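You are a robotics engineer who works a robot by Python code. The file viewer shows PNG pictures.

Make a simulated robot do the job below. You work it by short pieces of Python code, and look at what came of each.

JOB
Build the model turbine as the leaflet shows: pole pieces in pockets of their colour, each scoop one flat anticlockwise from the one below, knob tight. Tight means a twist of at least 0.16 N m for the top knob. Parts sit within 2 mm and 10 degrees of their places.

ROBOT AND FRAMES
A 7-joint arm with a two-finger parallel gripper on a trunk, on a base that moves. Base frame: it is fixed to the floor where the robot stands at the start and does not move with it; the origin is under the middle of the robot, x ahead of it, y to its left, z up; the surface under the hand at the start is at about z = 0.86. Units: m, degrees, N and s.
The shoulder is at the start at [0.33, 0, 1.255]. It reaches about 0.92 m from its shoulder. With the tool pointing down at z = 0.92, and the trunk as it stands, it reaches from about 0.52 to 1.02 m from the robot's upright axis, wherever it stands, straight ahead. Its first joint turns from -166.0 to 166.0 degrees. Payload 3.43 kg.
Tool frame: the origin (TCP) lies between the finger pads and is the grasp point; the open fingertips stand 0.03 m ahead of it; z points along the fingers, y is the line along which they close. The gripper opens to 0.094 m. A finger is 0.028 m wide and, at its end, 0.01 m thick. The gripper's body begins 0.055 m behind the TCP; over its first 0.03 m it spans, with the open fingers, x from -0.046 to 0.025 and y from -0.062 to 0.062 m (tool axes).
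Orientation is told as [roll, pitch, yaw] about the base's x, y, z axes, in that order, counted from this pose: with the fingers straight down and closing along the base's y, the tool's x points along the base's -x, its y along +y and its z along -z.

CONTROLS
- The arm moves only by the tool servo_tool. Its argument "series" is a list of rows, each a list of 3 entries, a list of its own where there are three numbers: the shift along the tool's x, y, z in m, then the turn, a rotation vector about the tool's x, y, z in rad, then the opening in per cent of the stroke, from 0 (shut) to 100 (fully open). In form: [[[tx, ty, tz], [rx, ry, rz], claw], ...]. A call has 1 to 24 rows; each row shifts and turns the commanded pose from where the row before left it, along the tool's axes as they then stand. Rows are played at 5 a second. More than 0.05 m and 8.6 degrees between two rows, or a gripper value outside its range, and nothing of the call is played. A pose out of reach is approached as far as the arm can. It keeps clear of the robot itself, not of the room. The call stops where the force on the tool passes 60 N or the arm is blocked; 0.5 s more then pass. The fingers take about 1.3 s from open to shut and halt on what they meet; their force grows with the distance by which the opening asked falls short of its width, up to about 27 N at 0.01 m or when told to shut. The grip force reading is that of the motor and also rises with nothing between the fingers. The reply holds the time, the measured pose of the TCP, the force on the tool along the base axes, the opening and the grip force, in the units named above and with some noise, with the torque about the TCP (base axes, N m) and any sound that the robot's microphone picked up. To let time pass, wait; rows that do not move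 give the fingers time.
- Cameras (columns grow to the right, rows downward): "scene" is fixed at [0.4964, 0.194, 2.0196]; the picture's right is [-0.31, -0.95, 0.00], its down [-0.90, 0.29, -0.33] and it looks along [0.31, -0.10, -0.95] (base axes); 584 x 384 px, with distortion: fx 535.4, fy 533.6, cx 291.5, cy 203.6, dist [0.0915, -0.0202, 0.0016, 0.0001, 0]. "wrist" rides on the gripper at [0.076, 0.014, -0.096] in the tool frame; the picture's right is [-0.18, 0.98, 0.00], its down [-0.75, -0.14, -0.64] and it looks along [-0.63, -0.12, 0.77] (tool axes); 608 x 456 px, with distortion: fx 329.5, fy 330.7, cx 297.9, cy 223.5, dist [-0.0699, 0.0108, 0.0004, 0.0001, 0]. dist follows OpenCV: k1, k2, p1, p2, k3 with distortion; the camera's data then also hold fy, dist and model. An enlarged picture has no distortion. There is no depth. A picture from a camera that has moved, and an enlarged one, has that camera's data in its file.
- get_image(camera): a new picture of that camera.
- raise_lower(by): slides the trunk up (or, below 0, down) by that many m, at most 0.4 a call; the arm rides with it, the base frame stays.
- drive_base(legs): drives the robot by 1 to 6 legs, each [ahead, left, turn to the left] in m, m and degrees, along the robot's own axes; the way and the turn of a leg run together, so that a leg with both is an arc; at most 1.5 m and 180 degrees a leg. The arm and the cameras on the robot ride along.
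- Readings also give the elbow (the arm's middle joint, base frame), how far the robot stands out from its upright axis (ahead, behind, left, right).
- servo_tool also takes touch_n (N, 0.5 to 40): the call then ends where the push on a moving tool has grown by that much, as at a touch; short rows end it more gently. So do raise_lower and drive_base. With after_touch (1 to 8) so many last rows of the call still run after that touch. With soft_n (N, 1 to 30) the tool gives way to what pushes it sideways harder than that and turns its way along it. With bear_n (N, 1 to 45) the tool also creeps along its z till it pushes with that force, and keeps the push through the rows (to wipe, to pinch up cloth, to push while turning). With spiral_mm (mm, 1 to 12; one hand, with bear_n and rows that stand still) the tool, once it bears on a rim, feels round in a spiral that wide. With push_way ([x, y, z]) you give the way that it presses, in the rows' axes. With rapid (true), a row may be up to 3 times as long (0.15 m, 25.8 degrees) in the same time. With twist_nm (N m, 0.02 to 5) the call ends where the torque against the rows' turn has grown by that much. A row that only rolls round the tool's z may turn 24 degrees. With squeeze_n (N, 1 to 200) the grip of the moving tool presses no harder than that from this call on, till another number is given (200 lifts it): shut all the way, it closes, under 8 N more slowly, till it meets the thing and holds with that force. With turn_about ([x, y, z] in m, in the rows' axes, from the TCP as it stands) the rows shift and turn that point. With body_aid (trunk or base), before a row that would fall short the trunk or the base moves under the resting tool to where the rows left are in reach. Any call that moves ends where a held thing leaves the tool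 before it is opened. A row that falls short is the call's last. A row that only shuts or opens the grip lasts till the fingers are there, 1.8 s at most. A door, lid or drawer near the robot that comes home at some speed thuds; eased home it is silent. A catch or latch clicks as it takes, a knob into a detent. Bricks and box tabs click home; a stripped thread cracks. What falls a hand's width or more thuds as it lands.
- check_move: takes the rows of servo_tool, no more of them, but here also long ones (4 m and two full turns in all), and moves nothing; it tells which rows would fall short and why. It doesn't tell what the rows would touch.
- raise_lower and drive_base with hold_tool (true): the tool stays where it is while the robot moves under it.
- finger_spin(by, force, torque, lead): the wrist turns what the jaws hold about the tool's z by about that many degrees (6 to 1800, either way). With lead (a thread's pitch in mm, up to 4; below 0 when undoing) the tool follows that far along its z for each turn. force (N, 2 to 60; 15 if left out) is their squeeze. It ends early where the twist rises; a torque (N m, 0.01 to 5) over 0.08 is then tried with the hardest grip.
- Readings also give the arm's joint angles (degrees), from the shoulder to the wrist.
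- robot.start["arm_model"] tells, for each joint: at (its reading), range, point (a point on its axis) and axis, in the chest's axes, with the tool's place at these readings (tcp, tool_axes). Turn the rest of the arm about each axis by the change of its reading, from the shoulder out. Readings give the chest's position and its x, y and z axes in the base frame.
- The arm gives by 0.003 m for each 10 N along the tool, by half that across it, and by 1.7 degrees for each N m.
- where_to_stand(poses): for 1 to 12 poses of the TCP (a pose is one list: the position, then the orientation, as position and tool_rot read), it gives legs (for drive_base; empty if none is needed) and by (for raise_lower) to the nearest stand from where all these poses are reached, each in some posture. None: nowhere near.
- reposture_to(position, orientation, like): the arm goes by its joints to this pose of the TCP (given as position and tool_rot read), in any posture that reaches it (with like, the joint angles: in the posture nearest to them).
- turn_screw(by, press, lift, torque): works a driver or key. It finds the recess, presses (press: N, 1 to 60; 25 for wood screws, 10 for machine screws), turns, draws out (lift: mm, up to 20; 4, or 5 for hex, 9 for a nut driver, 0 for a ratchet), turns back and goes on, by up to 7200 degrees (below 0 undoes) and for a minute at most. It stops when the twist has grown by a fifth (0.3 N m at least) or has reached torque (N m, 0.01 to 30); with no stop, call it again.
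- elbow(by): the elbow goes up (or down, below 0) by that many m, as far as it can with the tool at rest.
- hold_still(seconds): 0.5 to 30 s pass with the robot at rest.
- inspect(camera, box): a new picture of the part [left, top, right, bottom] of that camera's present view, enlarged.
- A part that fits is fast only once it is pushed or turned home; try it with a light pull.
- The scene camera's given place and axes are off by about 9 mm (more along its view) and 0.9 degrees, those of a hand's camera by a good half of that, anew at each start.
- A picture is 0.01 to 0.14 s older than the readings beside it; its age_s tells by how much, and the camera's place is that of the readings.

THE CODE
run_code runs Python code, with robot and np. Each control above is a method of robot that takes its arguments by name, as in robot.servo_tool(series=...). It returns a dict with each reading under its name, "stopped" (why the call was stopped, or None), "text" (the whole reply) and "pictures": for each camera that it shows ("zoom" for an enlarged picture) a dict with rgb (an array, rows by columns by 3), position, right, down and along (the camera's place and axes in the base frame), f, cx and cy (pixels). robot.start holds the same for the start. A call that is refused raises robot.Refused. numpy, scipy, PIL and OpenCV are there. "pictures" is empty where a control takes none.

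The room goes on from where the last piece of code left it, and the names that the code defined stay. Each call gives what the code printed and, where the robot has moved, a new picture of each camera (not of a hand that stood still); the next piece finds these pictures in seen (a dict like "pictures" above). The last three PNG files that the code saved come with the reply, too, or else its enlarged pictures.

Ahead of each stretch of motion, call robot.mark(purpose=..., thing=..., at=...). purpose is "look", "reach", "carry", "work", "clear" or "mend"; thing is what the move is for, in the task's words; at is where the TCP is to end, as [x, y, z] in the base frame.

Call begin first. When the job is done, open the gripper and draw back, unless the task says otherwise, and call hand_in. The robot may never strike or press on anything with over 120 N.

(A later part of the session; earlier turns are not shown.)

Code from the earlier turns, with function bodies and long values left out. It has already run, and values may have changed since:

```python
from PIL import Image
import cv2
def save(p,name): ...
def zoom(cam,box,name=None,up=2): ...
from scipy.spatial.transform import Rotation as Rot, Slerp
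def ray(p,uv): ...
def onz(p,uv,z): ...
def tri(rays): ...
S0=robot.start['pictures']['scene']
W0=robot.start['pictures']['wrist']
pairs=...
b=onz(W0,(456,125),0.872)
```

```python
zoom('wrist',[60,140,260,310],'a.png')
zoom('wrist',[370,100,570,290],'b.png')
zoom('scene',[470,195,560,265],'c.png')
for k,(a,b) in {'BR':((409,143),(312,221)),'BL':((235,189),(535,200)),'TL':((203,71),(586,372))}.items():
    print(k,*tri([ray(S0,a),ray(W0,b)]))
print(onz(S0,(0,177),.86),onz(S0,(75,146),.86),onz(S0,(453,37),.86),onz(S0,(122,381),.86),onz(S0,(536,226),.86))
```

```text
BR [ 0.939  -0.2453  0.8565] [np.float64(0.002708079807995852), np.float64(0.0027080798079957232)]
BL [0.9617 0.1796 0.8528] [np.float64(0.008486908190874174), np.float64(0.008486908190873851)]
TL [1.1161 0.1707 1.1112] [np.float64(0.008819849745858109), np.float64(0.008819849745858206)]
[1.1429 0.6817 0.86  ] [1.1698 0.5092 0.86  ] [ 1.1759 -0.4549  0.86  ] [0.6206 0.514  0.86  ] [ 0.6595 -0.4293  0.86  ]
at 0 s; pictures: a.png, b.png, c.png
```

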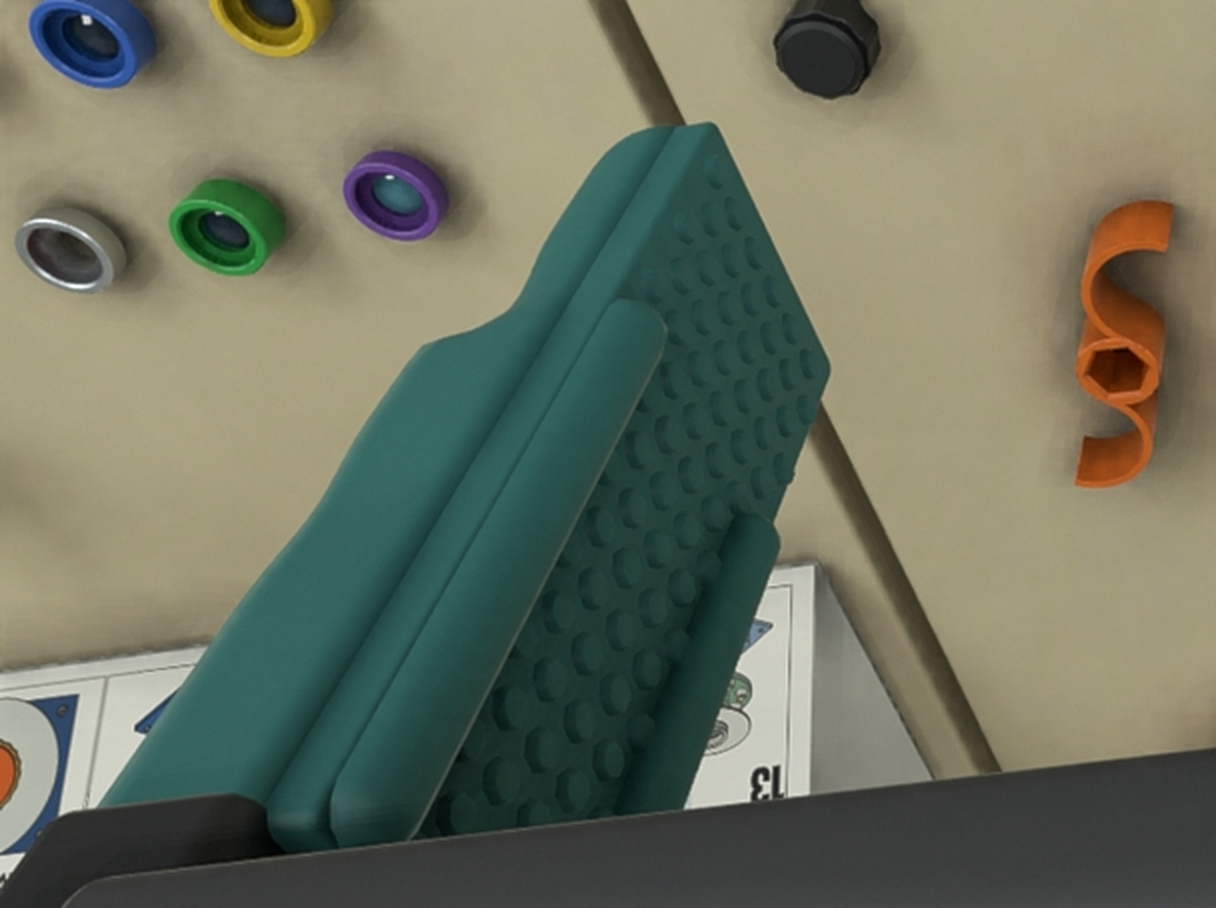

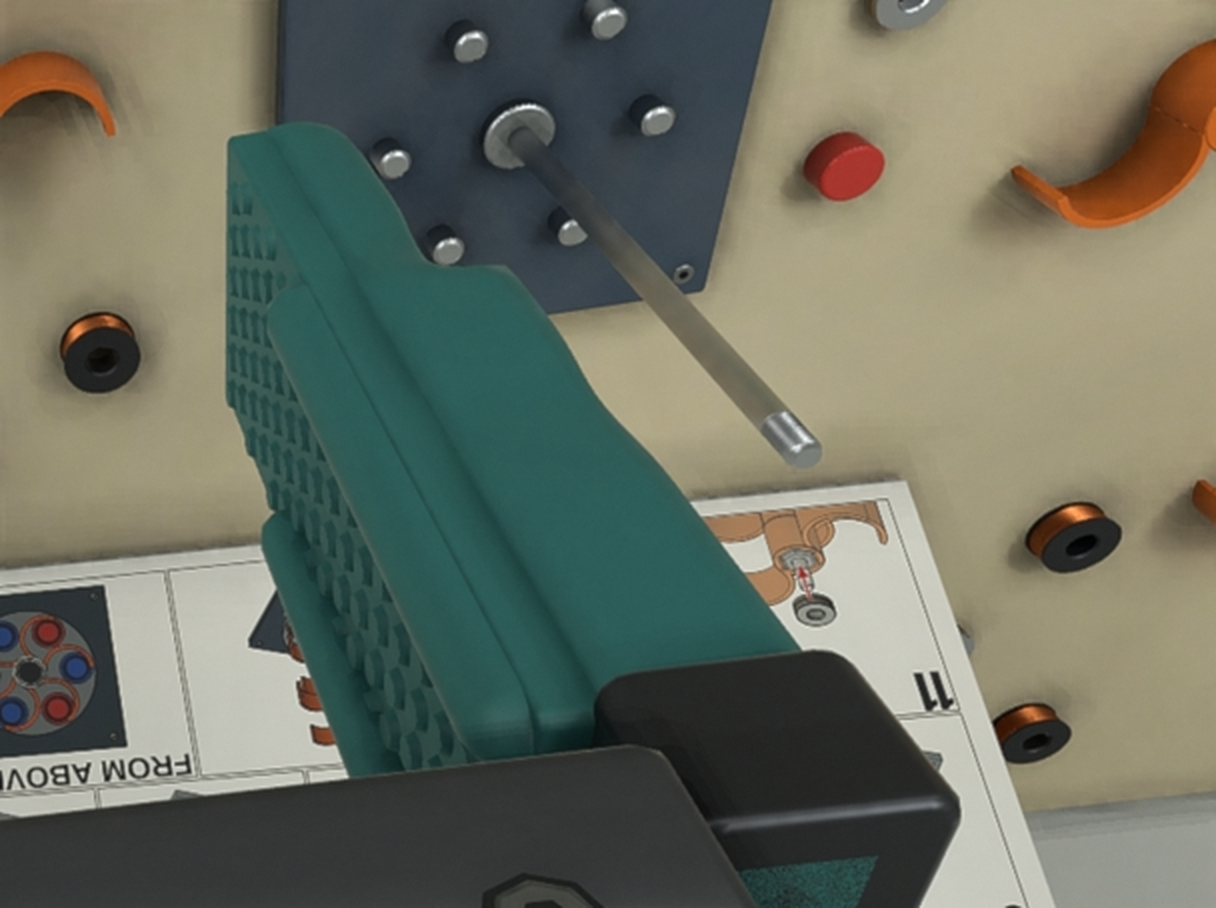

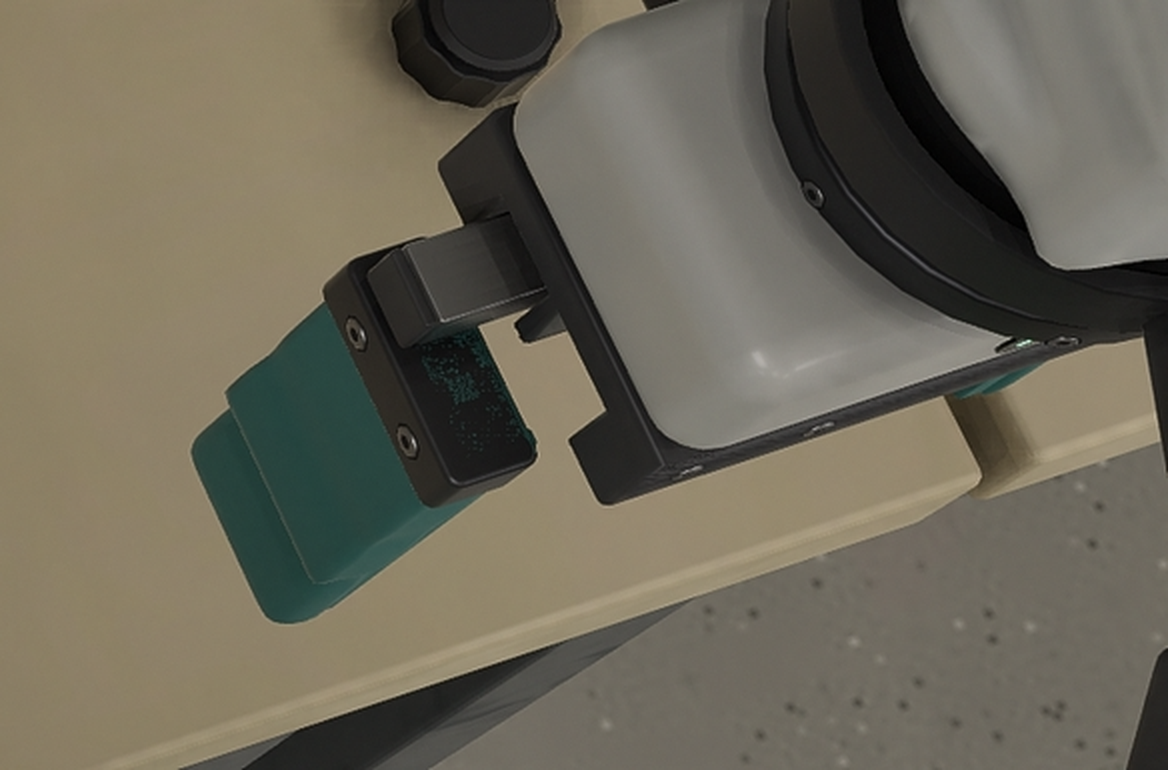

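```python
R0=np.diag([-1.,1,-1])
def rot_of(rpy): return Rot.from_euler('xyz',rpy,degrees=True).as_matrix()@R0
def rpy_of(R): return Rot.from_matrix(R@R0).as_euler('xyz',degrees=True)
st=robot.start
Rs=rot_of(st['tool_rot']);ps=np.array(st['position'])
def camtool(p,pos,R):
    Rc=np.array([p['right'],p['down'],p['along']]).T
    return R.T@(np.array(p['position'])-pos),R.T@Rc
tc,Rc=camtool(W0,ps,Rs);print(tc,Rc)
pa=zoom('wrist',[60,140,260,310]);pb=zoom('wrist',[370,100,570,290])
def toolray(p,uv):
    o,d=ray(p,uv);return Rs.T@(o-ps),Rs.T@d
def ontool(p,uv,ax,val):
    o,d=toolray(p,uv);return o+d*(val-o[ax])/d[ax]
# near tip corners, far tip corners
print('near',ontool(pa,(712/2,122/2),1,-.047),ontool(pb,(230/2,138/2),1,.047))
print('far',ontool(pa,(831/2,370/2),1,-.047),ontool(pb,(227/2,405/2),1,.047))
for uv in [(712,122),(650,127),(520,300),(425,345),(300,530),(105,800),(665,320),(620,298),(410,835)]:
    print(uv,ontool(pa,(uv[0]/2,uv[1]/2),0,.014))
for uv in [(230,138),(330,127),(425,260),(505,268),(610,410),(800,650),(268,310),(305,285)]:
    print(uv,ontool(pb,(uv[0]/2,uv[1]/2),0,.014))
pz=zoom('wrist',[390,20,608,200])
pts=np.array([onz(pz,(u/2,v/2),0.88) for u,v in [(326,461),(467,437),(515,538),(430,651),(302,668),(249,580)]])
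c=pts.mean(0);print(c,np.linalg.norm(pts-c,axis=1),np.degrees(np.arctan2(pts[:,1]-c[1],pts[:,0]-c[0])))
print([onz(pz,(u/2,v/2),0.868) for u,v in [(175,382),(630,300),(542,694)]])
```

```text
[ 0.0772  0.0143 -0.0953] [[-0.1833 -0.7544 -0.6304]
 [ 0.983  -0.1418 -0.1161]
 [-0.0018 -0.641   0.7675]]
near [ 0.0209 -0.047   0.0247] [0.0085 0.047  0.0496]
far [-0.0043 -0.047   0.0248] [-0.0245  0.047   0.0508]
(712, 122) [ 0.014  -0.0545  0.0394]
(650, 127) [ 0.014  -0.0608  0.0406]
(520, 300) [ 0.014  -0.0628  0.014 ]
(425, 345) [ 0.014  -0.0689  0.0096]
(300, 530) [ 0.014  -0.0686 -0.0113]
(105, 800) [ 0.014  -0.0691 -0.0339]
(665, 320) [ 0.014  -0.0486  0.0077]
(620, 298) [ 0.014  -0.0537  0.0119]
(410, 835) [ 0.014  -0.0477 -0.0394]
(230, 138) [0.014  0.0444 0.0381]
(330, 127) [0.014  0.0531 0.0368]
(425, 260) [0.014  0.0533 0.0109]
(505, 268) [0.014  0.0582 0.0079]
(610, 410) [ 0.014   0.0579 -0.0118]
(800, 650) [ 0.014   0.0581 -0.0355]
(268, 310) [0.014  0.0404 0.0073]
(305, 285) [0.014  0.0439 0.0101]
[ 0.78   -0.0036  0.88  ] [0.0409 0.0409 0.0408 0.0413 0.0405 0.0406] [-150.2892  149.3308   89.2294   29.2432  -31.2446  -90.6921]
[array([ 0.7166, -0.0667,  0.868 ]), array([0.7172, 0.0634, 0.868 ]), array([0.8471, 0.0627, 0.868 ])]
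at 0 s; pictures: 020_zoom.png, 021_zoom.png, 022_zoom.png
```

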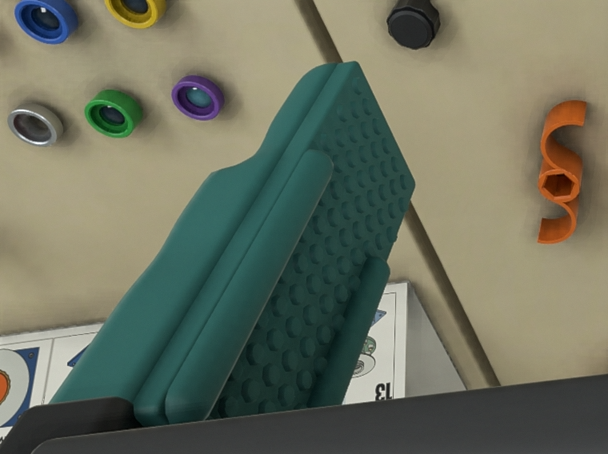

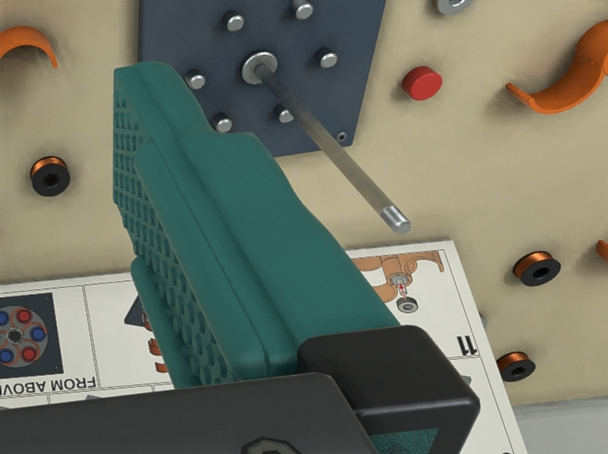

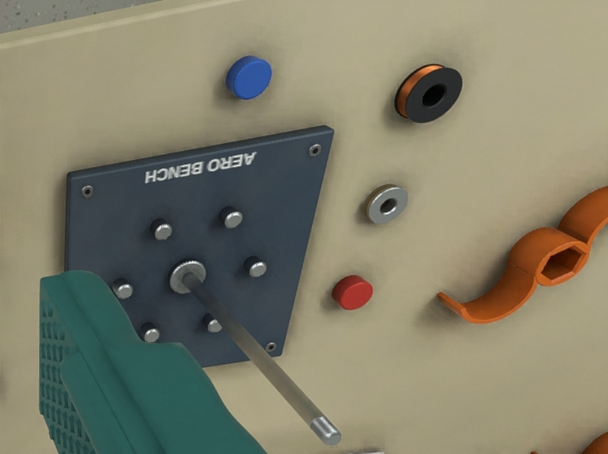

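```python
for i in range(5):
    r=robot.get_image(camera='wrist');p=r['pictures']['wrist']
    print(p['position'],p['along'],p['right'],r.get('position'),r.get('tool_rot'))
print(r.keys()); print(r['text'])
r=robot.inspect(camera='wrist',box=[0,0,100,100]);print(r.keys(),{k:v for k,v in r['pictures']['zoom'].items() if k!='rgb'})
AM=robot.start['arm_model']
q0=np.radians(AM['at']);JP=np.array(AM['point']);JA=np.array(AM['axis']);JA/=np.linalg.norm(JA,axis=1)[:,None]
QL=np.radians(AM['range'])
def fk(q,chest=np.array([0.3303,0.0006,1.2547]),full=False):
    R=np.eye(3);t=np.zeros(3);pts=[];axs=[]
    for i in range(7):
        pts.append(R@JP[i]+t+chest);axs.append(R@JA[i])
        Ri=Rot.from_rotvec(JA[i]*(q[i]-q0[i])).as_matrix()
        t=t+R@(JP[i]-Ri@JP[i]);R=R@Ri
    p=R@np.array(AM['tcp'])+t+chest;Rt=R@np.array(AM['tool_axes']).T
    return (p,Rt,np.array(pts),np.array(axs)) if full else (p,Rt)
print(fk(q0)); print(fk(np.zeros(7),full=True))
for z in [0.3,0.5,1.0,1.3]: print(onz(S0,(305,366),z))
import os; print(os.listdir('.'))
```

```text
[ 0.5418 -0.2005  1.3442] [ 0.6304 -0.1174 -0.7673] [0.1833 0.983  0.0001] None None
[ 0.5418 -0.2005  1.3442] [ 0.6304 -0.1174 -0.7673] [0.1833 0.983  0.0001] None None
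[ 0.5418 -0.2005  1.3442] [ 0.6304 -0.1174 -0.7673] [0.1833 0.983  0.0001] None None
[ 0.5418 -0.2005  1.3442] [ 0.6304 -0.1174 -0.7673] [0.1833 0.983  0.0001] None None
[ 0.5418 -0.2005  1.3442] [ 0.6304 -0.1174 -0.7673] [0.1833 0.983  0.0001] None None
dict_keys(['stopped', 'text', 'taken', 'pictures'])
taken
dict_keys(['stopped', 'text', '3.95 times; it has an f, cx and cy of its own', 'pictures']) {'position': array([ 0.5418, -0.2005,  1.3442]), 'right': array([0.1833, 0.983 , 0.0001]), 'down': array([ 0.7544, -0.1407,  0.6412]), 'along': array([ 0.6304, -0.1174, -0.7673]), 'f': 1299.9, 'cx': 1348.5, 'cy': 957.5, 'age_s': 0.026}
(array([ 0.6185, -0.2147,  1.2487]), array([[-1.,  0.,  0.],
       [ 0.,  1.,  0.],
       [ 0.,  0., -1.]]))
(array([ 0.3306, -0.064 ,  0.3499]), array([[-1.    , -0.0001,  0.0004],
       [-0.0001,  1.    , -0.    ],
       [-0.0004, -0.    , -1.    ]]), array([[ 0.33  ,  0.0006,  1.355 ],
       [ 0.33  ,  0.0006,  1.255 ],
       [ 0.33  ,  0.0006,  1.1437],
       [ 0.3677,  0.0006,  0.8839],
       [ 0.3303,  0.0005,  0.7786],
       [ 0.3305, -0.064 ,  0.5549],
       [ 0.3305, -0.064 ,  0.4849]]), array([[ 0.0002,  0.    , -1.    ],
       [ 0.0001, -1.    ,  0.    ],
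       [ 0.0003, -0.0001, -1.    ],
       [ 0.0001, -1.    ,  0.    ],
       [ 0.0004, -0.    , -1.    ],
       [ 0.0002, -1.    ,  0.    ],
       [ 0.0004, -0.    , -1.    ]]))
[0.5478 0.1341 0.3   ]
[0.5419 0.1411 0.5   ]
[0.5269 0.1585 1.    ]
[0.5179 0.1689 1.3   ]
['now.json', '.link', '.new', 'a.png', '.mark', 'c.png', '.shown', 'printed.txt', 'pics', 'b.png']
at 0 s; pictures: 028_zoom.png
```

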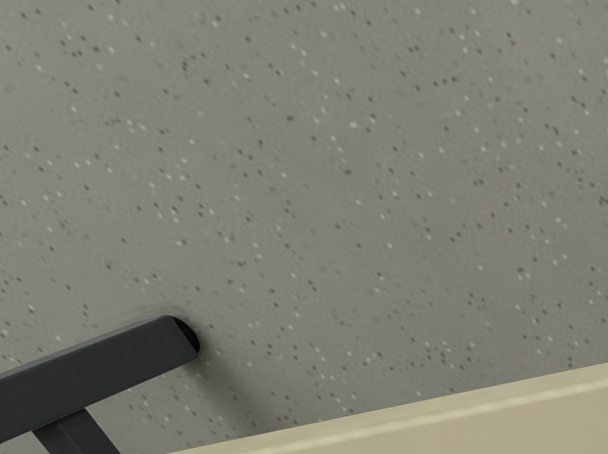

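```python
def Rtool(psi,th):
    a=np.radians(psi);t=np.radians(th)
    f=np.array([np.cos(a),np.sin(a),0]);u=np.array([0,0,1.])
    x=np.cos(t)*f+np.sin(t)*u;z=np.sin(t)*f-np.cos(t)*u
    return np.array([x,np.cross(z,x),z]).T
def rv2m(v): return cv2.Rodrigues(np.asarray(v,float))[0]
def m2rv(R): return Rot.from_matrix(R).as_rotvec()
TCPA=np.array(AM['tcp']);TAX=np.array(AM['tool_axes']).T
def fk(q,chest=np.array([0.3303,0.0006,1.2547]),full=False):
    R=np.eye(3);t=np.zeros(3);pts=[];axs=[]
    for i in range(7):
        pts.append(R@JP[i]+t+chest);axs.append(R@JA[i])
        Ri=rv2m(JA[i]*(q[i]-q0[i]))
        t=t+R@(JP[i]-Ri@JP[i]);R=R@Ri
    p=R@TCPA+t+chest;Rt=R@TAX
    return (p,Rt,np.array(pts),np.array(axs)) if full else (p,Rt)
def ik(p,R,q,chest,it=60,k0=0.05):
    q=q.copy();mid=QL.mean(1);half=(QL[:,1]-QL[:,0])/2
    for n in range(it):
        pp,RR,pts,axs=fk(q,chest,True)
        e=np.r_[p-pp,0.3*cv2.Rodrigues(R@RR.T)[0].ravel()]
        J=np.vstack([np.cross(axs,pp-pts).T,0.3*axs.T])
        Ji=J.T@np.linalg.inv(J@J.T+1e-4*np.eye(6))
        g=-((q-mid)/half)**5*k0*(n<it-8)
        dq=Ji@e+(np.eye(7)-Ji@J)@g
        dq*=min(1,0.2/(np.abs(dq).max()+1e-9))
        q=np.clip(q+dq,QL[:,0],QL[:,1])
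    return q,np.linalg.norm(e)
CH=np.array([0.3303,0.0006,1.2547])
def follow(q,p0,Ra,p1,Rb,chest,n=20,via=None):
    out=[];rv=m2rv(Rb@Ra.T)
    for s in np.linspace(0,1,n+1)[1:]:
        q,e=ik(p0+(p1-p0)*s,rv2m(rv*s)@Ra,q,chest,it=12);out.append((q,e))
    return out
for sgn in (1,-1):
    q=q0.copy();print('dir',sgn)
    for s in np.linspace(0,1,21)[1:]:
        psi=180*(1-s)*sgn+ 0*s; p=ps+(np.array([0.70,-0.2,0.95])-ps)*s
        q,e=ik(p,Rtool(psi,50*s),q,CH,it=15)
        if round(s*20)%4==0: print(np.degrees(q).round(0),round(e,4),fk(q,CH,True)[2][3])
```

```text
dir 1
[ -20.   98.   77.  107. -110. -106.  -55.] 0.0 [0.6871 0.0884 1.3171]
[ -14.  102.   91.  103. -107. -105.  -17.] 0.0 [0.6915 0.0541 1.3294]
[  -7.  105.  103.  106.  -95. -103.   12.] 0.0 [0.693  0.008  1.3403]
[ -2. 105. 113. 116. -73. -97.  31.] 0.0 [ 0.6939 -0.0204  1.334 ]
[ -4. 100. 124. 129. -38. -91.  43.] 0.0 [ 0.7    -0.0056  1.3018]
dir -1
[ -26.   98.   76.  111. -111.  -95. -124.] 0.0 [0.6744 0.1306 1.3153]
[ -35.   94.   83.  117. -105.  -77. -153.] 0.0 [0.653  0.185  1.2822]
[ -42.   78.   82.  127.  -79.  -74. -172.] 0.1038 [0.626  0.215  1.1807]
[ -12.   10.   28.  142.  -18. -111. -172.] 0.0081 [0.4285 0.0029 0.8953]
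[ -20.   -7.   49.  141.   25.  -89. -172.] 0.1269 [ 0.3227 -0.0322  0.8836]
at 0 s; pictures: none, as the robot has not moved
```

```python
def tcp_for(G,psi,th,g=(-0.014,0,0.03)):
    R=Rtool(psi,th);return np.array(G)-R@np.array(g),R
C0=np.array([0.781,-0.003])
poses={}
for a,psi in [(30,-80),(90,-45),(150,0),(-150,0),(-90,45),(-30,80)]:
    poses['peg%d'%a]=([C0[0]+.04*np.cos(np.radians(a)),C0[1]+.04*np.sin(np.radians(a)),.87],psi)
for psi in (-60,-30,0,30,60):
    poses['top%d'%psi]=([*C0,1.09],psi)
poses.update(cF=([.70,.132,.86],-30),cR=([.684,-.215,.86],0),cM=([.84,-.141,.86],20),c1=([1.10,.406,.86],25),c2=([1.106,.279,.86],10),b2=([1.045,.227,.86],-20),far=([1.118,-.359,.86],-20),blF=([.671,.019,.86],-70),red=([.893,0,.86],-80),rot=([.817,.407,.9],20))
qref=np.radians([-4,100,124,129,-38,-91,43])
def margin(q): return np.degrees(np.minimum(q-QL[:,0],QL[:,1]-q)).min()
for dx in (0,0.06,0.1):
  for dz in (-0.12,0,0.12):
    ch=CH+[dx,0,dz];s=''
    for k,(G,psi) in poses.items():
        p,R=tcp_for(G,psi,50)
        q,e=ik(p,R,qref,ch,it=50,k0=.1)
        s+=' %s:%s'%(k,'%d'%margin(q) if e<2e-3 else 'X')
    print(dx,dz,s)
```

```text
0 -0.12  peg30:34 peg90:5 peg150:3 peg-150:3 peg-90:13 peg-30:9 top-60:9 top-30:X top0:15 top30:10 top60:2 cF:6 cR:12 cM:21 c1:X c2:X b2:17 far:X blF:2 red:35 rot:2
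0 0  peg30:41 peg90:14 peg150:11 peg-150:11 peg-90:15 peg-30:12 top-60:1 top-30:5 top0:9 top30:16 top60:8 cF:12 cR:14 cM:24 c1:X c2:X b2:22 far:X blF:2 red:45 rot:16
0 0.12  peg30:40 peg90:9 peg150:14 peg-150:14 peg-90:17 peg-30:15 top-60:10 top-30:15 top0:10 top30:18 top60:13 cF:6 cR:19 cM:30 c1:X c2:X b2:24 far:X blF:X red:51 rot:16
0.06 -0.12  peg30:23 peg90:5 peg150:X peg-150:X peg-90:12 peg-30:9 top-60:6 top-30:X top0:6 top30:7 top60:0 cF:1 cR:8 cM:17 c1:X c2:X b2:14 far:37 blF:X red:34 rot:2
0.06 0  peg30:30 peg90:13 peg150:2 peg-150:2 peg-90:12 peg-30:12 top-60:X top-30:6 top0:X top30:6 top60:7 cF:10 cR:9 cM:18 c1:X c2:X b2:16 far:28 blF:6 red:40 rot:18
0.06 0.12  peg30:X peg90:7 peg150:7 peg-150:8 peg-90:13 peg-30:13 top-60:8 top-30:5 top0:X top30:9 top60:12 cF:3 cR:11 cM:22 c1:X c2:X b2:27 far:X blF:X red:42 rot:16
0.1 -0.12  peg30:15 peg90:3 peg150:X peg-150:X peg-90:11 peg-30:9 top-60:0 top-30:X top0:0 top30:5 top60:X cF:X cR:6 cM:14 c1:X c2:X b2:11 far:35 blF:X red:29 rot:1
0.1 0  peg30:23 peg90:11 peg150:X peg-150:X peg-90:11 peg-30:12 top-60:X top-30:X top0:X top30:0 top60:6 cF:7 cR:8 cM:15 c1:X c2:7 b2:14 far:43 blF:4 red:37 rot:18
0.1 0.12  peg30:X peg90:5 peg150:2 peg-150:2 peg-90:11 peg-30:13 top-60:4 top-30:X top0:X top30:3 top60:11 cF:0 cR:8 cM:18 c1:X c2:8 b2:18 far:7 blF:X red:36 rot:15
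at 0 s; pictures: none, as the robot has not moved
```

```python
rng=np.random.default_rng(0)
def multi(p,R,ch,n=12):
    res=[]
    for i in range(n):
        q=rng.uniform(QL[:,0],QL[:,1])*0.7; q[3]=abs(q[3]);q[1]=np.radians(rng.uniform(40,100))
        q,e=ik(p,R,q,ch,it=50,k0=.1)
        if e<2e-3: res.append(np.degrees(q).round(0))
    return res
for k in ('c1','c2'):
  for dx in (0.0,0.06,0.12):
    for psi in (-10,15,40):
        G,_=poses[k];p,R=tcp_for(G,psi,50)
        res=multi(p,R,CH+[dx,0,-0.05],8)
        print(k,dx,psi,len(res),[r.astype(int).tolist() for r in res[:3]])
for k in ('c1','c2','far'):
    G,psi=poses[k];p,R=tcp_for(G,psi,50)
    print(robot.where_to_stand(poses=[list(p)+list(rpy_of(R))])['text'])
```

```text
c1 0.0 -10 0 []
c1 0.0 15 0 []
c1 0.0 40 0 []
c1 0.06 -10 4 [[-44, 73, 63, 23, 85, 46, 51], [-44, 73, 61, 23, 87, 46, 51], [-44, 72, 60, 23, 88, 46, 51]]
c1 0.06 15 3 [[-58, 75, 102, 57, 128, 26, -40], [-56, 65, 81, 56, 134, 36, -25], [-50, 57, 56, 54, 144, 44, -11]]
c1 0.06 40 6 [[-8, 58, -63, 55, 32, -43, -158], [-5, 73, -88, 34, -101, 27, -1], [-44, 58, 34, 44, -10, -50, 155]]
c1 0.12 -10 5 [[-37, 51, -1, 56, 144, 72, 48], [-65, 62, 68, 62, 105, 48, 27], [-19, 76, -84, 41, -153, 71, 83]]
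c1 0.12 15 4 [[-3, 69, -98, 71, 20, -60, -96], [-3, 71, -102, 71, 22, -59, -93], [-6, 80, -97, 58, -143, 53, 71]]
c1 0.12 40 7 [[3, 75, -92, 58, -124, 34, 29], [-45, 101, 147, 57, -67, -23, 90], [5, 70, -100, 75, 30, -39, -121]]
c2 0.0 -10 7 [[-18, 66, -70, 26, 12, -53, -105], [-34, 86, 127, 30, 22, 25, 46], [-40, 65, 62, 43, 111, 41, 21]]
c2 0.0 15 6 [[-42, 63, 78, 53, 148, 40, -40], [-42, 70, 74, 33, -59, -32, 171], [3, 73, -102, 53, 33, -39, -111]]
c2 0.0 40 6 [[-30, 80, 101, 24, -54, -41, 121], [0, 68, -66, 22, -92, 33, -37], [-32, 75, 79, 28, -34, -45, 125]]
c2 0.06 -10 5 [[-4, 82, -102, 48, -140, 60, 83], [-34, 48, 0, 49, -37, -62, -128], [0, 69, -97, 62, 22, -70, -87]]
c2 0.06 15 6 [[8, 57, -57, 63, -159, 55, 33], [9, 80, -97, 59, -138, 43, 59], [-55, 60, 65, 60, -39, -45, 163]]
c2 0.06 40 7 [[-42, 53, 44, 64, -3, -65, 139], [-25, 43, 7, 68, 13, -64, 158], [-47, 64, 68, 61, -17, -62, 125]]
c2 0.12 -10 5 [[-52, 102, 136, 77, 10, 0, 52], [-47, 38, 32, 83, 141, 68, 21], [-30, 38, -13, 68, -31, -73, -127]]
c2 0.12 15 6 [[7, 95, -136, 89, 23, -44, -61], [5, 98, -141, 89, 23, -42, -56], [16, 61, -75, 79, -157, 61, 50]]
c2 0.12 40 6 [[22, 59, -74, 73, -130, 45, 7], [1, 36, -21, 76, -150, 63, -21], [22, 72, -92, 71, -121, 34, 20]]
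legs: [[0.15, 0.15, 0.0]]
by: 0.0
legs: [[0.15, 0.0, 0.0]]
by: 0.0
legs: [[0.15, -0.075, 0.0]]
by: 0.0
at 0 s; pictures: scene, wrist
```

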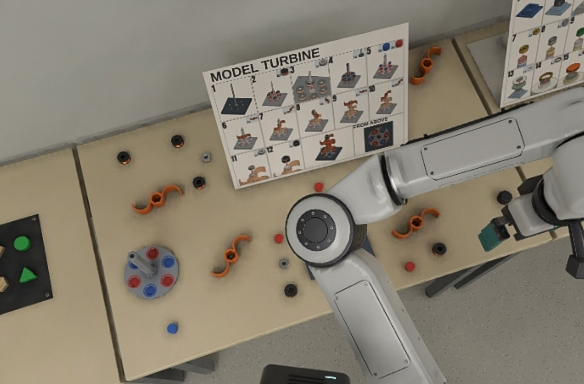

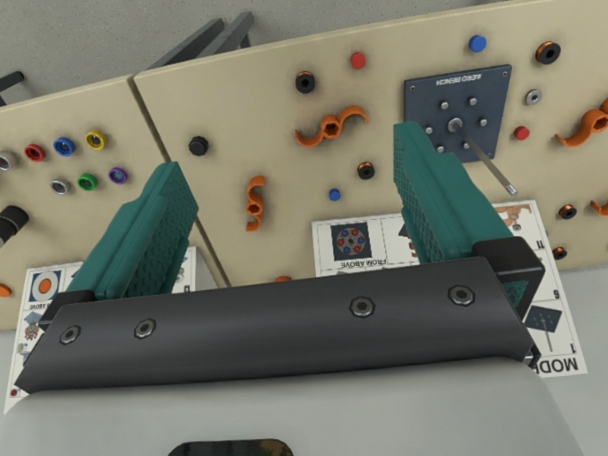

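```python
import time
# nominal mount
RCM=np.array([[-0.1833,0.983,0],[-0.7544,-0.1407,-0.6412],[-0.6304,-0.1174,0.7673]]).T
U,_,Vt=np.linalg.svd(RCM);RCM=U@Vt
TCM=np.array([0.0763,0.0142,-0.0957])
def orth(M):
    U,_,Vt=np.linalg.svd(M);return U@Vt
def nomcam(p): return np.array(p['position'],float),orth(np.array([p['right'],p['down'],p['along']],float).T)
def tcp_from_pic(p):
    o,Rc=nomcam(p);R=Rc@RCM.T;return o-R@TCM,R
CAL={'wrist':np.zeros(6),'scene':np.zeros(6)}
def truecam(p,cam,d=None):
    d=CAL[cam] if d is None else d
    if '_n' not in p: p['_n']=nomcam(p)
    o,Rc=p['_n'];return o+Rc@d[:3],Rc@rv2m(d[3:6])
def proj(p,cam,X,d=None):
    o,Rc=truecam(p,cam,d);Y=(np.atleast_2d(X)-o)@Rc
    x=Y[:,0]/Y[:,2];y=Y[:,1]/Y[:,2]
    if 'dist' in p:
        k1,k2,p1,p2,k3=p['dist'];r2=x*x+y*y;s=1+k1*r2+k2*r2*r2
        x,y=x*s+2*p1*x*y+p2*(r2+2*x*x),y*s+p1*(r2+2*y*y)+2*p2*x*y
    return np.c_[p['f']*x+p['cx'],p.get('fy',p['f'])*y+p['cy']]
def cray(p,cam,uv):
    o,Rc=truecam(p,cam);q=dict(p);q.update(position=o,right=Rc[:,0],down=Rc[:,1],along=Rc[:,2]);return ray(q,uv)
def conz(p,cam,uv,z):
    o,d=cray(p,cam,uv);return o+d*(z-o[2])/d[2]
def tile(cam,uv,w=102):
    W,H=(608,456) if cam=='wrist' else (584,384)
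    h=w*H/W
    l=int(np.clip(uv[0]-w/2,0,W-w));t=int(np.clip(uv[1]-h/2,0,H-h))
    return robot.inspect(camera=cam,box=[l,t,int(l+w),int(t+round(h))])['pictures']['zoom']
TILES=[]  # (view, cam, name, picture)
t0=time.time()
for k,uv in {'rR':(358,60.5),'cR':(305,83),'cF':(547,53),'bF':(533,97),'rL':(522,133),'blF':(478,44),'blM':(334,194),'cM':(366,170),'knob':(199,146),'plate':(456,122),'sR':(331,125),'sM':(255,203),'top':(510,186)}.items():
    TILES.append(('w0','wrist',k,tile('wrist',uv)))
for k,uv in {'rR':(409.5,266.5),'cR':(439,249),'knob':(504,197),'cF':(290.5,290),'bF':(283.7,263.3),'rL':(278.3,238),'c1':(124,157),'c2':(177.5,140.5),'c3':(198.5,181.5),'b2':(205.5,157),'s3':(156.5,198),'rotor':(150,272),'blL':(172,327.5),'rM':(318.5,187),'sF':(427,64),'sR':(415,223),'sL':(231,256)}.items():
    TILES.append(('s0','scene',k,tile('scene',uv,98)))
print(time.time()-t0)
def sheet(ps,name,cols=4,w=300):
    ims=[cv2.resize(p if isinstance(p,np.ndarray) else p['rgb'],(w,int(w*.75)),interpolation=cv2.INTER_AREA) for p in ps]
    while len(ims)%cols: ims.append(np.zeros_like(ims[0]))
    Image.fromarray(np.vstack([np.hstack(ims[i:i+cols]) for i in range(0,len(ims),cols)])).save(name)
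sheet([t[3] for t in TILES if t[0]=='w0'],'a.png')
save([t[3] for t in TILES if t[0]=='w0' and t[2]=='plate'][0],'b.png')
save([t[3] for t in TILES if t[0]=='s0' and t[2]=='rotor'][0],'c.png')
```

```text
37.12946557998657
at 0 s; pictures: a.png, b.png, c.png
```

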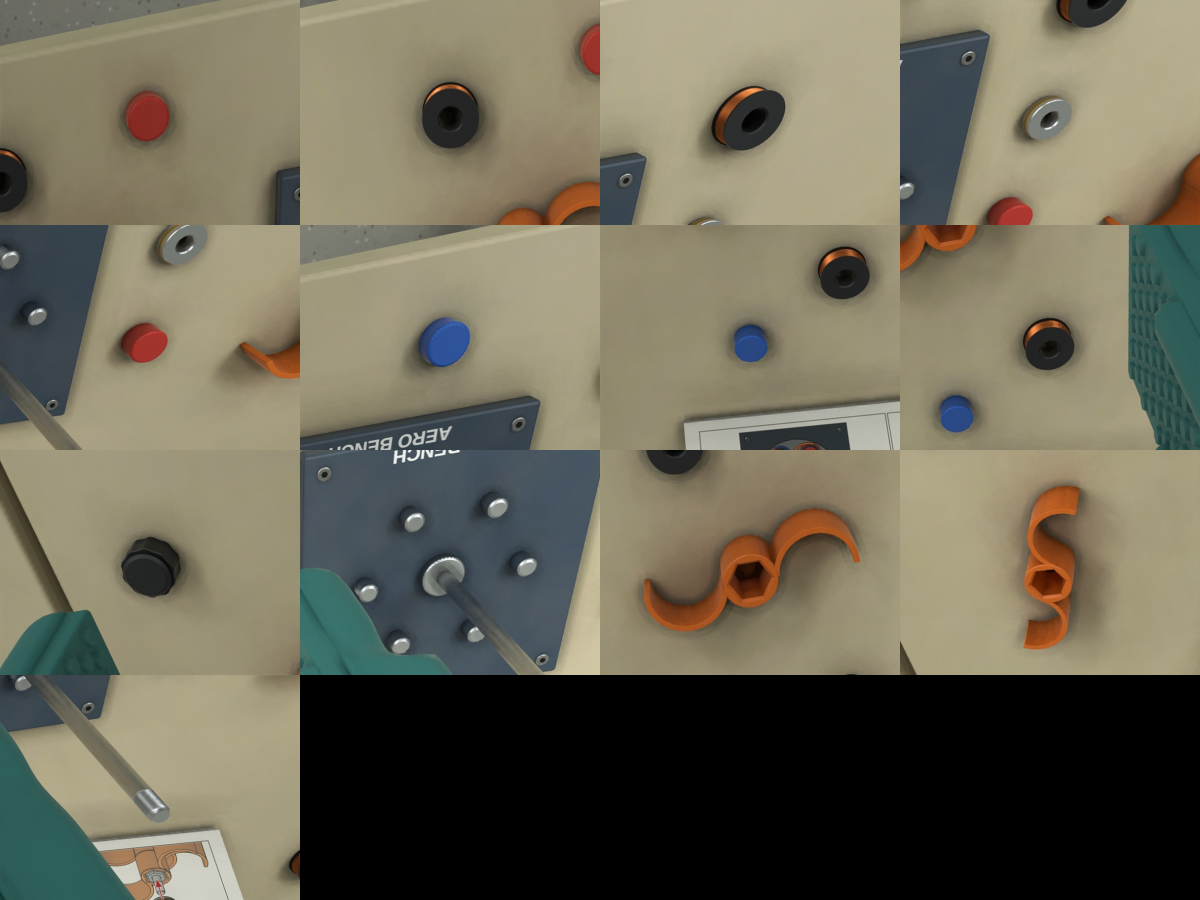

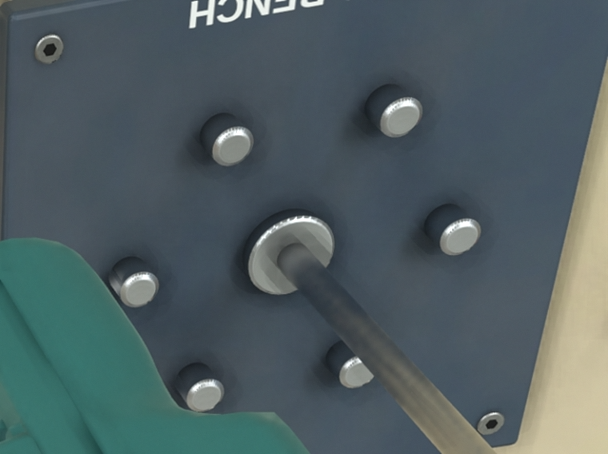

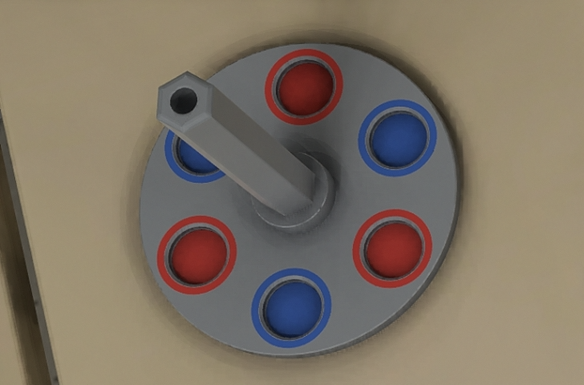

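```python
GC=np.array([-0.014,0,0.03])   # lower fingertip corner in tool frame
def pose5(v,g=None):
    g=GC if g is None else np.array(g)
    R=Rtool(v[3],v[4]);return np.array(v[:3])-R@g,R
def to5(p,R,g=None,near=0):
    g=GC if g is None else np.array(g)
    y=R[:,1];psi=np.degrees(np.arctan2(y[0],-y[1]));psi=near+(psi-near+180)%360-180
    f=np.array([np.cos(np.radians(psi)),np.sin(np.radians(psi)),0])
    th=np.degrees(np.arctan2(R[:,2]@f,-R[2,2]))
    return np.r_[p+R@g,psi,th]
STATE={'claw':100.,'psi':180.,'r':robot.start,'cmd':None}
def measure():
    p=robot.get_image(camera='wrist')['pictures']['wrist'];STATE['pic']=p
    STATE['pose']=tcp_from_pic(p);return STATE['pose']
def cur5(g=None):
    return to5(*STATE['pose'],g=g,near=STATE['psi'])
def plan(wps,start=None,g=None,acc=0.5,blend=0.03,vmax=0.235,wmax=40.,claw0=None):
    """wps: list of dict(v=5vec, claw=None, speed=None(m/s), blend=None). returns list of (5vec, claw) per row"""
    v0=cur5(g) if start is None else np.array(start,float)
    c=STATE['claw'] if claw0 is None else claw0
    P=[np.r_[v0,c]];SP=[];BL=[]
    for w in wps:
        c=w.get('claw',c);P.append(np.r_[w['v'],c]);SP.append(w.get('speed',vmax));BL.append(w.get('blend',blend))
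    P=np.array(P,float);k=vmax/wmax
    def L(a,b): return max(np.linalg.norm(b[:3]-a[:3]),k*np.linalg.norm(b[3:5]-a[3:5]),1e-6)
    pts=[P[0]];sp=[SP[0]]
    def line(a,b,s):
        n=max(2,int(L(a,b)/0.001))
        for t in np.linspace(0,1,n+1)[1:]: pts.append(a+(b-a)*t);sp.append(s)
    for i in range(1,len(P)):
        if i==len(P)-1 or BL[i-1]<=0: line(pts[-1],P[i],SP[i-1]);continue
        la,lb=L(P[i-1],P[i]),L(P[i],P[i+1])
        a=P[i]+(P[i-1]-P[i])*min(BL[i-1]/la,0.5);b=P[i]+(P[i+1]-P[i])*min(BL[i-1]/lb,0.5)
        line(pts[-1],a,SP[i-1])
        for t in np.linspace(0,1,41)[1:]:
            pts.append((1-t)**2*a+2*t*(1-t)*P[i]+t*t*b);sp.append(SP[i-1] if t<.5 else SP[i])
    pts=np.array(pts);sp=np.array(sp,float)
    tp=np.array([pose5(v,g)[0] for v in pts])
    ds=np.maximum(np.linalg.norm(np.diff(tp,axis=0),axis=1),k*np.linalg.norm(np.diff(pts[:,3:5],axis=0),axis=1))+1e-9
    v=sp.copy();v[0]=v[-1]=0.01
    for i in range(1,len(v)): v[i]=min(v[i],np.sqrt(v[i-1]**2+2*acc*ds[i-1]))
    for i in range(len(v)-2,-1,-1): v[i]=min(v[i],np.sqrt(v[i+1]**2+2*acc*0.7*ds[i]))
    t=np.r_[0,np.cumsum(2*ds/(v[1:]+v[:-1]))]
    n=max(1,int(np.ceil(t[-1]/0.2)))
    ts=np.linspace(0,t[-1],n+1)[1:]
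    return np.array([np.interp(ts,t,pts[:,j]) for j in range(6)]).T
def rows_of(traj,g=None,start=None):
    p,R=STATE['pose'] if start is None else start;rows=[]
    for v in traj:
        p2,R2=pose5(v,g)
        rows.append([(R.T@(p2-p)).tolist(),m2rv(R.T@R2).tolist(),float(np.clip(v[5],0,100))]);p,R=p2,R2
    return rows
LOG=[]
def after(r,show=True):
    STATE['r']=r;measure();LOG.append((r.get('t'),{k:v for k,v in r.items() if k not in('pictures',)},STATE['pose']))
    if show:
        print('t',r.get('t'),'stop',r['stopped'],'G',cur5(),'F',r.get('force'),'T',r.get('ft_torque'),'w',r.get('width'),'ff',r.get('finger_force'),'q',r.get('joint angles'),'chest',r.get('chest position'))
        extra=[l for l in r['text'].split('\n') if l.split(':')[0] not in ('t','position','tool_rot','force','ft_torque','width','finger_force','joint angles','elbow','trunk travel left (down, up)','robot x, y, heading','stands out','chest position','chest axes')]
        if extra: print('   >>',extra)
def run(traj,g=None,**kw):
    chunks=[traj] if len(traj)<=24 else np.array_split(traj,int(np.ceil(len(traj)/24)))
    for ch in chunks:
        r=robot.servo_tool(series=rows_of(ch,g),**kw)
        STATE['claw']=float(ch[-1][5]);STATE['psi']=float(ch[-1][3]);STATE['cmd']=pose5(ch[-1],g)
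        after(r)
        e=cur5(g)-ch[-1][:5];print('   err mm/deg',np.r_[e[:3]*1000,e[3:]].round(2),'rows',len(ch))
        if r['stopped']: break
    return r
def check(traj,g=None):
    idx=np.unique(np.round(np.linspace(0,len(traj)-1,min(24,len(traj)))).astype(int))
    r=robot.check_move(series=rows_of(traj[idx],g));print('check:',r['text'][:600]);return r
measure();print(STATE['pose'],cur5())
OBJ={'cR':[.684,-.215],'cM':[.843,-.140],'cF':[.70,.132],'rR':[.668,-.135],'rL':[.817,.121],'bF':[.759,.127],'blF':[.671,.019],'blM':[.88,-.197],'knob':[.747,-.397],'plate':[.781,-.002],'sR':[.755,-.185],'sM':[.883,-.345]}
tr=plan([dict(v=[.675,-.224,.93,45,50],claw=50)])
print(len(tr));check(tr)
def fakepic(p,R):
    q=dict(W0);q.pop('_n',None);Rc=R@RCM;q.update(position=p+R@TCM,right=Rc[:,0],down=Rc[:,1],along=Rc[:,2]);return q
for v in tr[[6,12,-1]]:
    q=fakepic(*pose5(v));print(v,{k:proj(q,'wrist',[*o,.87])[0].round().tolist() for k,o in OBJ.items()})
```

```text
(array([ 0.6181, -0.2147,  1.2485]), array([[-1., -0.,  0.],
       [-0.,  1.,  0.],
       [-0.,  0., -1.]])) [  0.6321  -0.2147   1.2185 180.      -0.0005]
21
check: every row is in reach
[  0.6459  -0.2177   1.1256 136.5392  16.0963  83.9034] {'cR': [338.0, 144.0], 'cM': [475.0, 175.0], 'cF': [583.0, -138.0], 'rR': [371.0, 79.0], 'rL': [644.0, -36.0], 'bF': [616.0, -85.0], 'blF': [473.0, -48.0], 'blM': [461.0, 224.0], 'knob': [291.0, 274.0], 'plate': [530.0, 44.0], 'sR': [398.0, 160.0], 'sM': [387.0, 298.0]}
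[ 0.66   -0.2207  1.0312 92.3607 32.4588 67.541 ] {'cR': [342.0, 180.0], 'cM': [510.0, 78.0], 'cF': [318.0, -207.0], 'rR': [316.0, 96.0], 'rL': [454.0, -223.0], 'bF': [385.0, -216.0], 'blF': [300.0, -74.0], 'blM': [554.0, 138.0], 'knob': [421.0, 355.0], 'plate': [426.0, -71.0], 'sR': [416.0, 139.0], 'sM': [559.0, 294.0]}
[ 0.675 -0.224  0.93  45.    50.    50.   ] {'cR': [312.0, 204.0], 'cM': [362.0, -19.0], 'cF': [35.0, -19.0], 'rR': [210.0, 156.0], 'rL': [122.0, -104.0], 'bF': [78.0, -63.0], 'blF': [84.0, 56.0], 'blM': [455.0, -21.0], 'knob': [622.0, 300.0], 'plate': [184.0, -31.0], 'sR': [341.0, 98.0], 'sM': [653.0, 81.0]}
at 0 s; pictures: scene, wrist
```

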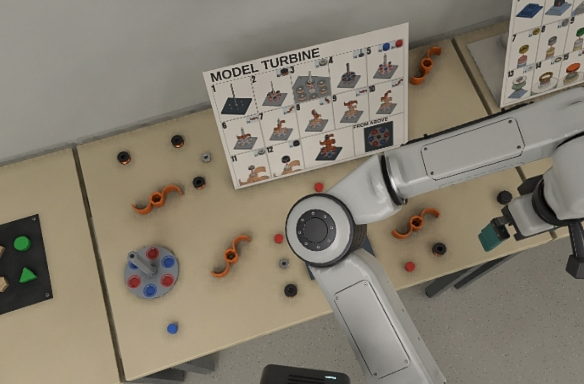

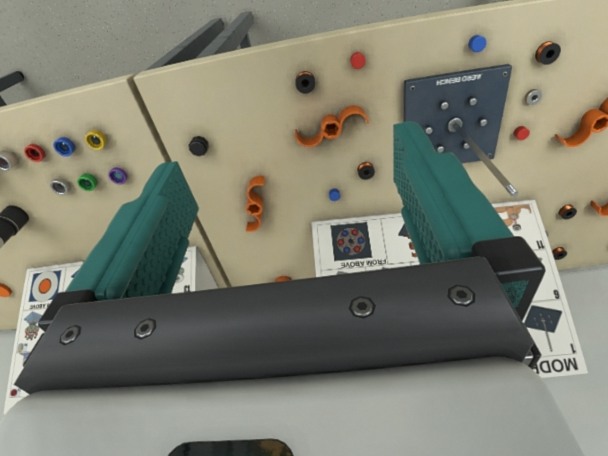

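```python
robot.mark(purpose='reach',thing='coil 1',at=pose5([.684,-.215,.862,45,50])[0].round(3).tolist())
tr=plan([dict(v=[.653,-.219,1.08,115,24],claw=76)])
r=run(tr);print(r['text'])
```

```text
t 3.2 stop None G [  0.654   -0.2199   1.0811 115.1256  23.8557] F [-0.5, -0.7, 0.4] T [0.01, -0.01, -0.02] w 0.0714 ff 0.0 q [-11.2, 104.5, 98.5, 99.0, -111.7, -102.0, -20.8] chest [0.3303, 0.0006, 1.2545]
   >> ["joints allow a turn about the tool's z of: [190.0, -120.0]"]
   err mm/deg [ 0.96 -0.89  1.07  0.13 -0.14] rows 12
t: 3.2
position: [0.655, -0.2193, 1.1136]
tool_rot: [0.0, 23.9, -65.0]
force: [-0.5, -0.7, 0.4]
ft_torque: [0.01, -0.01, -0.02]
width: 0.0714
finger_force: 0.0
joint angles: [-11.2, 104.5, 98.5, 99.0, -111.7, -102.0, -20.8]
elbow: [0.6916, 0.0323, 1.3437]
joints allow a turn about the tool's z of: [190.0, -120.0]
trunk travel left (down, up): [-0.45, 0.16]
robot x, y, heading: [-0.0019, 0.0003, 0.1]
stands out: [0.799, 0.45, 0.29, 0.346]
chest position: [0.3303, 0.0006, 1.2545]
chest axes: [[1.0, 0.0, -0.0002], [0.0, 1.0, 0.0], [0.0002, 0.0, 1.0]]
at 3 s; pictures: scene, wrist
```

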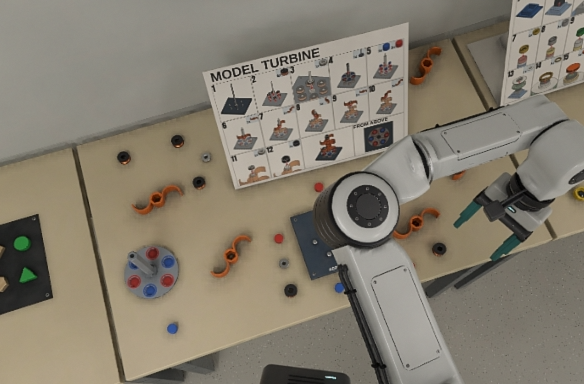

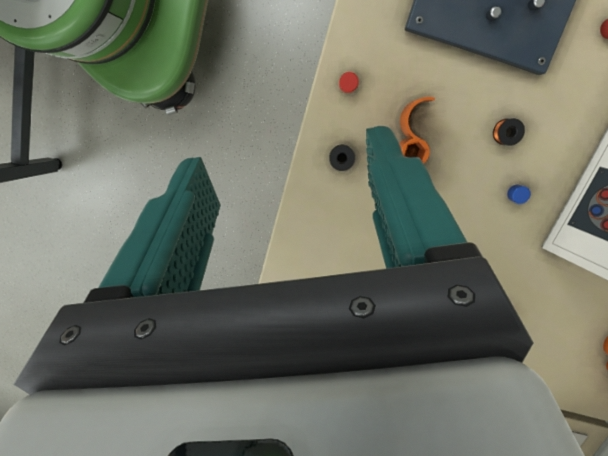

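```python
for k,uv in {'rR':(349,82),'cR':(342,157),'cM':(509,131),'blM':(519,194),'scrA':(440,30),'scrB':(525,40),'fL':(200,185),'fR':(380,160)}.items():
    TILES.append(('w1','wrist',k,tile('wrist',uv)))
STATE['w1']=STATE['pic']
TILES.append(('s1','scene','blF',tile('scene',(338,288),98)))
TILES.append(('s1','scene','plate',tile('scene',(315,245),98)))
hand1=zoom('scene',[430,100,584,280],'b.png');STATE['hand1']=(hand1,STATE['pose'],STATE['r'])
from scipy import ndimage as ndi
def fgscore(rgb,kind):
    a=rgb.astype(float);r,g,b=a[...,0],a[...,1],a[...,2];s=a.sum(2)+1
    if kind=='red': return (r-g)/s-0.2
    if kind=='blue': return (b-r)/s-0.1
    if kind=='coil':
        bg=np.median(s);return np.maximum(0.42-s/bg,((r-g)/s-0.13))
def blob(p,kind,uv=None,minarea=300):
    sc=fgscore(cv2.GaussianBlur(p['rgb'],(0,0),0.8),kind)
    m=ndi.binary_fill_holes(ndi.binary_closing(sc>0,iterations=2));lab,n=ndi.label(m)
    uv=np.array(p['rgb'].shape[1::-1])/2 if uv is None else uv;best=None
    for i in range(1,n+1):
        ys,xs=np.nonzero(lab==i)
        if len(xs)<minarea: continue
        d=np.hypot(xs.mean()-uv[0],ys.mean()-uv[1])
        if best is None or d<best[0]: best=(d,i)
    cs,_=cv2.findContours((lab==best[1]).astype(np.uint8),cv2.RETR_EXTERNAL,cv2.CHAIN_APPROX_NONE)
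    return max(cs,key=len)[:,0,:].astype(float)
PH=np.linspace(0,2*np.pi,24,endpoint=False);DIRS=np.c_[np.cos(PH),np.sin(PH)]
AN=np.linspace(0,2*np.pi,90,endpoint=False);CIR=np.c_[np.cos(AN),np.sin(AN),0*AN]
def kind_of(n): return 'coil' if n in('cR','cM','cF','c1','c2','c3') else 'red' if n in('rR','rL','rM') else 'blue' if n in('blF','blM','blL') else None
SIL=[];ims=[]
def addsil(t,uv=None):
    c=blob(t[3],kind_of(t[2]),uv);SIL.append((t[0],t[1],t[2],t[3],(c@DIRS.T).max(0)+0.5))
    im=t[3]['rgb'].copy();cv2.polylines(im,[c.astype(np.int32)],True,(0,255,0),1)
    m=c.mean(0).astype(int);w=int(max(np.ptp(c,axis=0))*.8)
    return im[max(0,m[1]-int(w*.75)):m[1]+int(w*.75),max(0,m[0]-w):m[0]+w]
for t in TILES:
    if kind_of(t[2]) and t[0]!='s1': ims.append(addsil(t))
sheet(ims,'a.png',cols=5,w=240)
sheet([t[3] for t in TILES if t[0]=='w1' and t[2][0] in 'sf'],'c.png',cols=2,w=608)
```

```text
at 3 s; pictures: b.png, a.png, c.png
```

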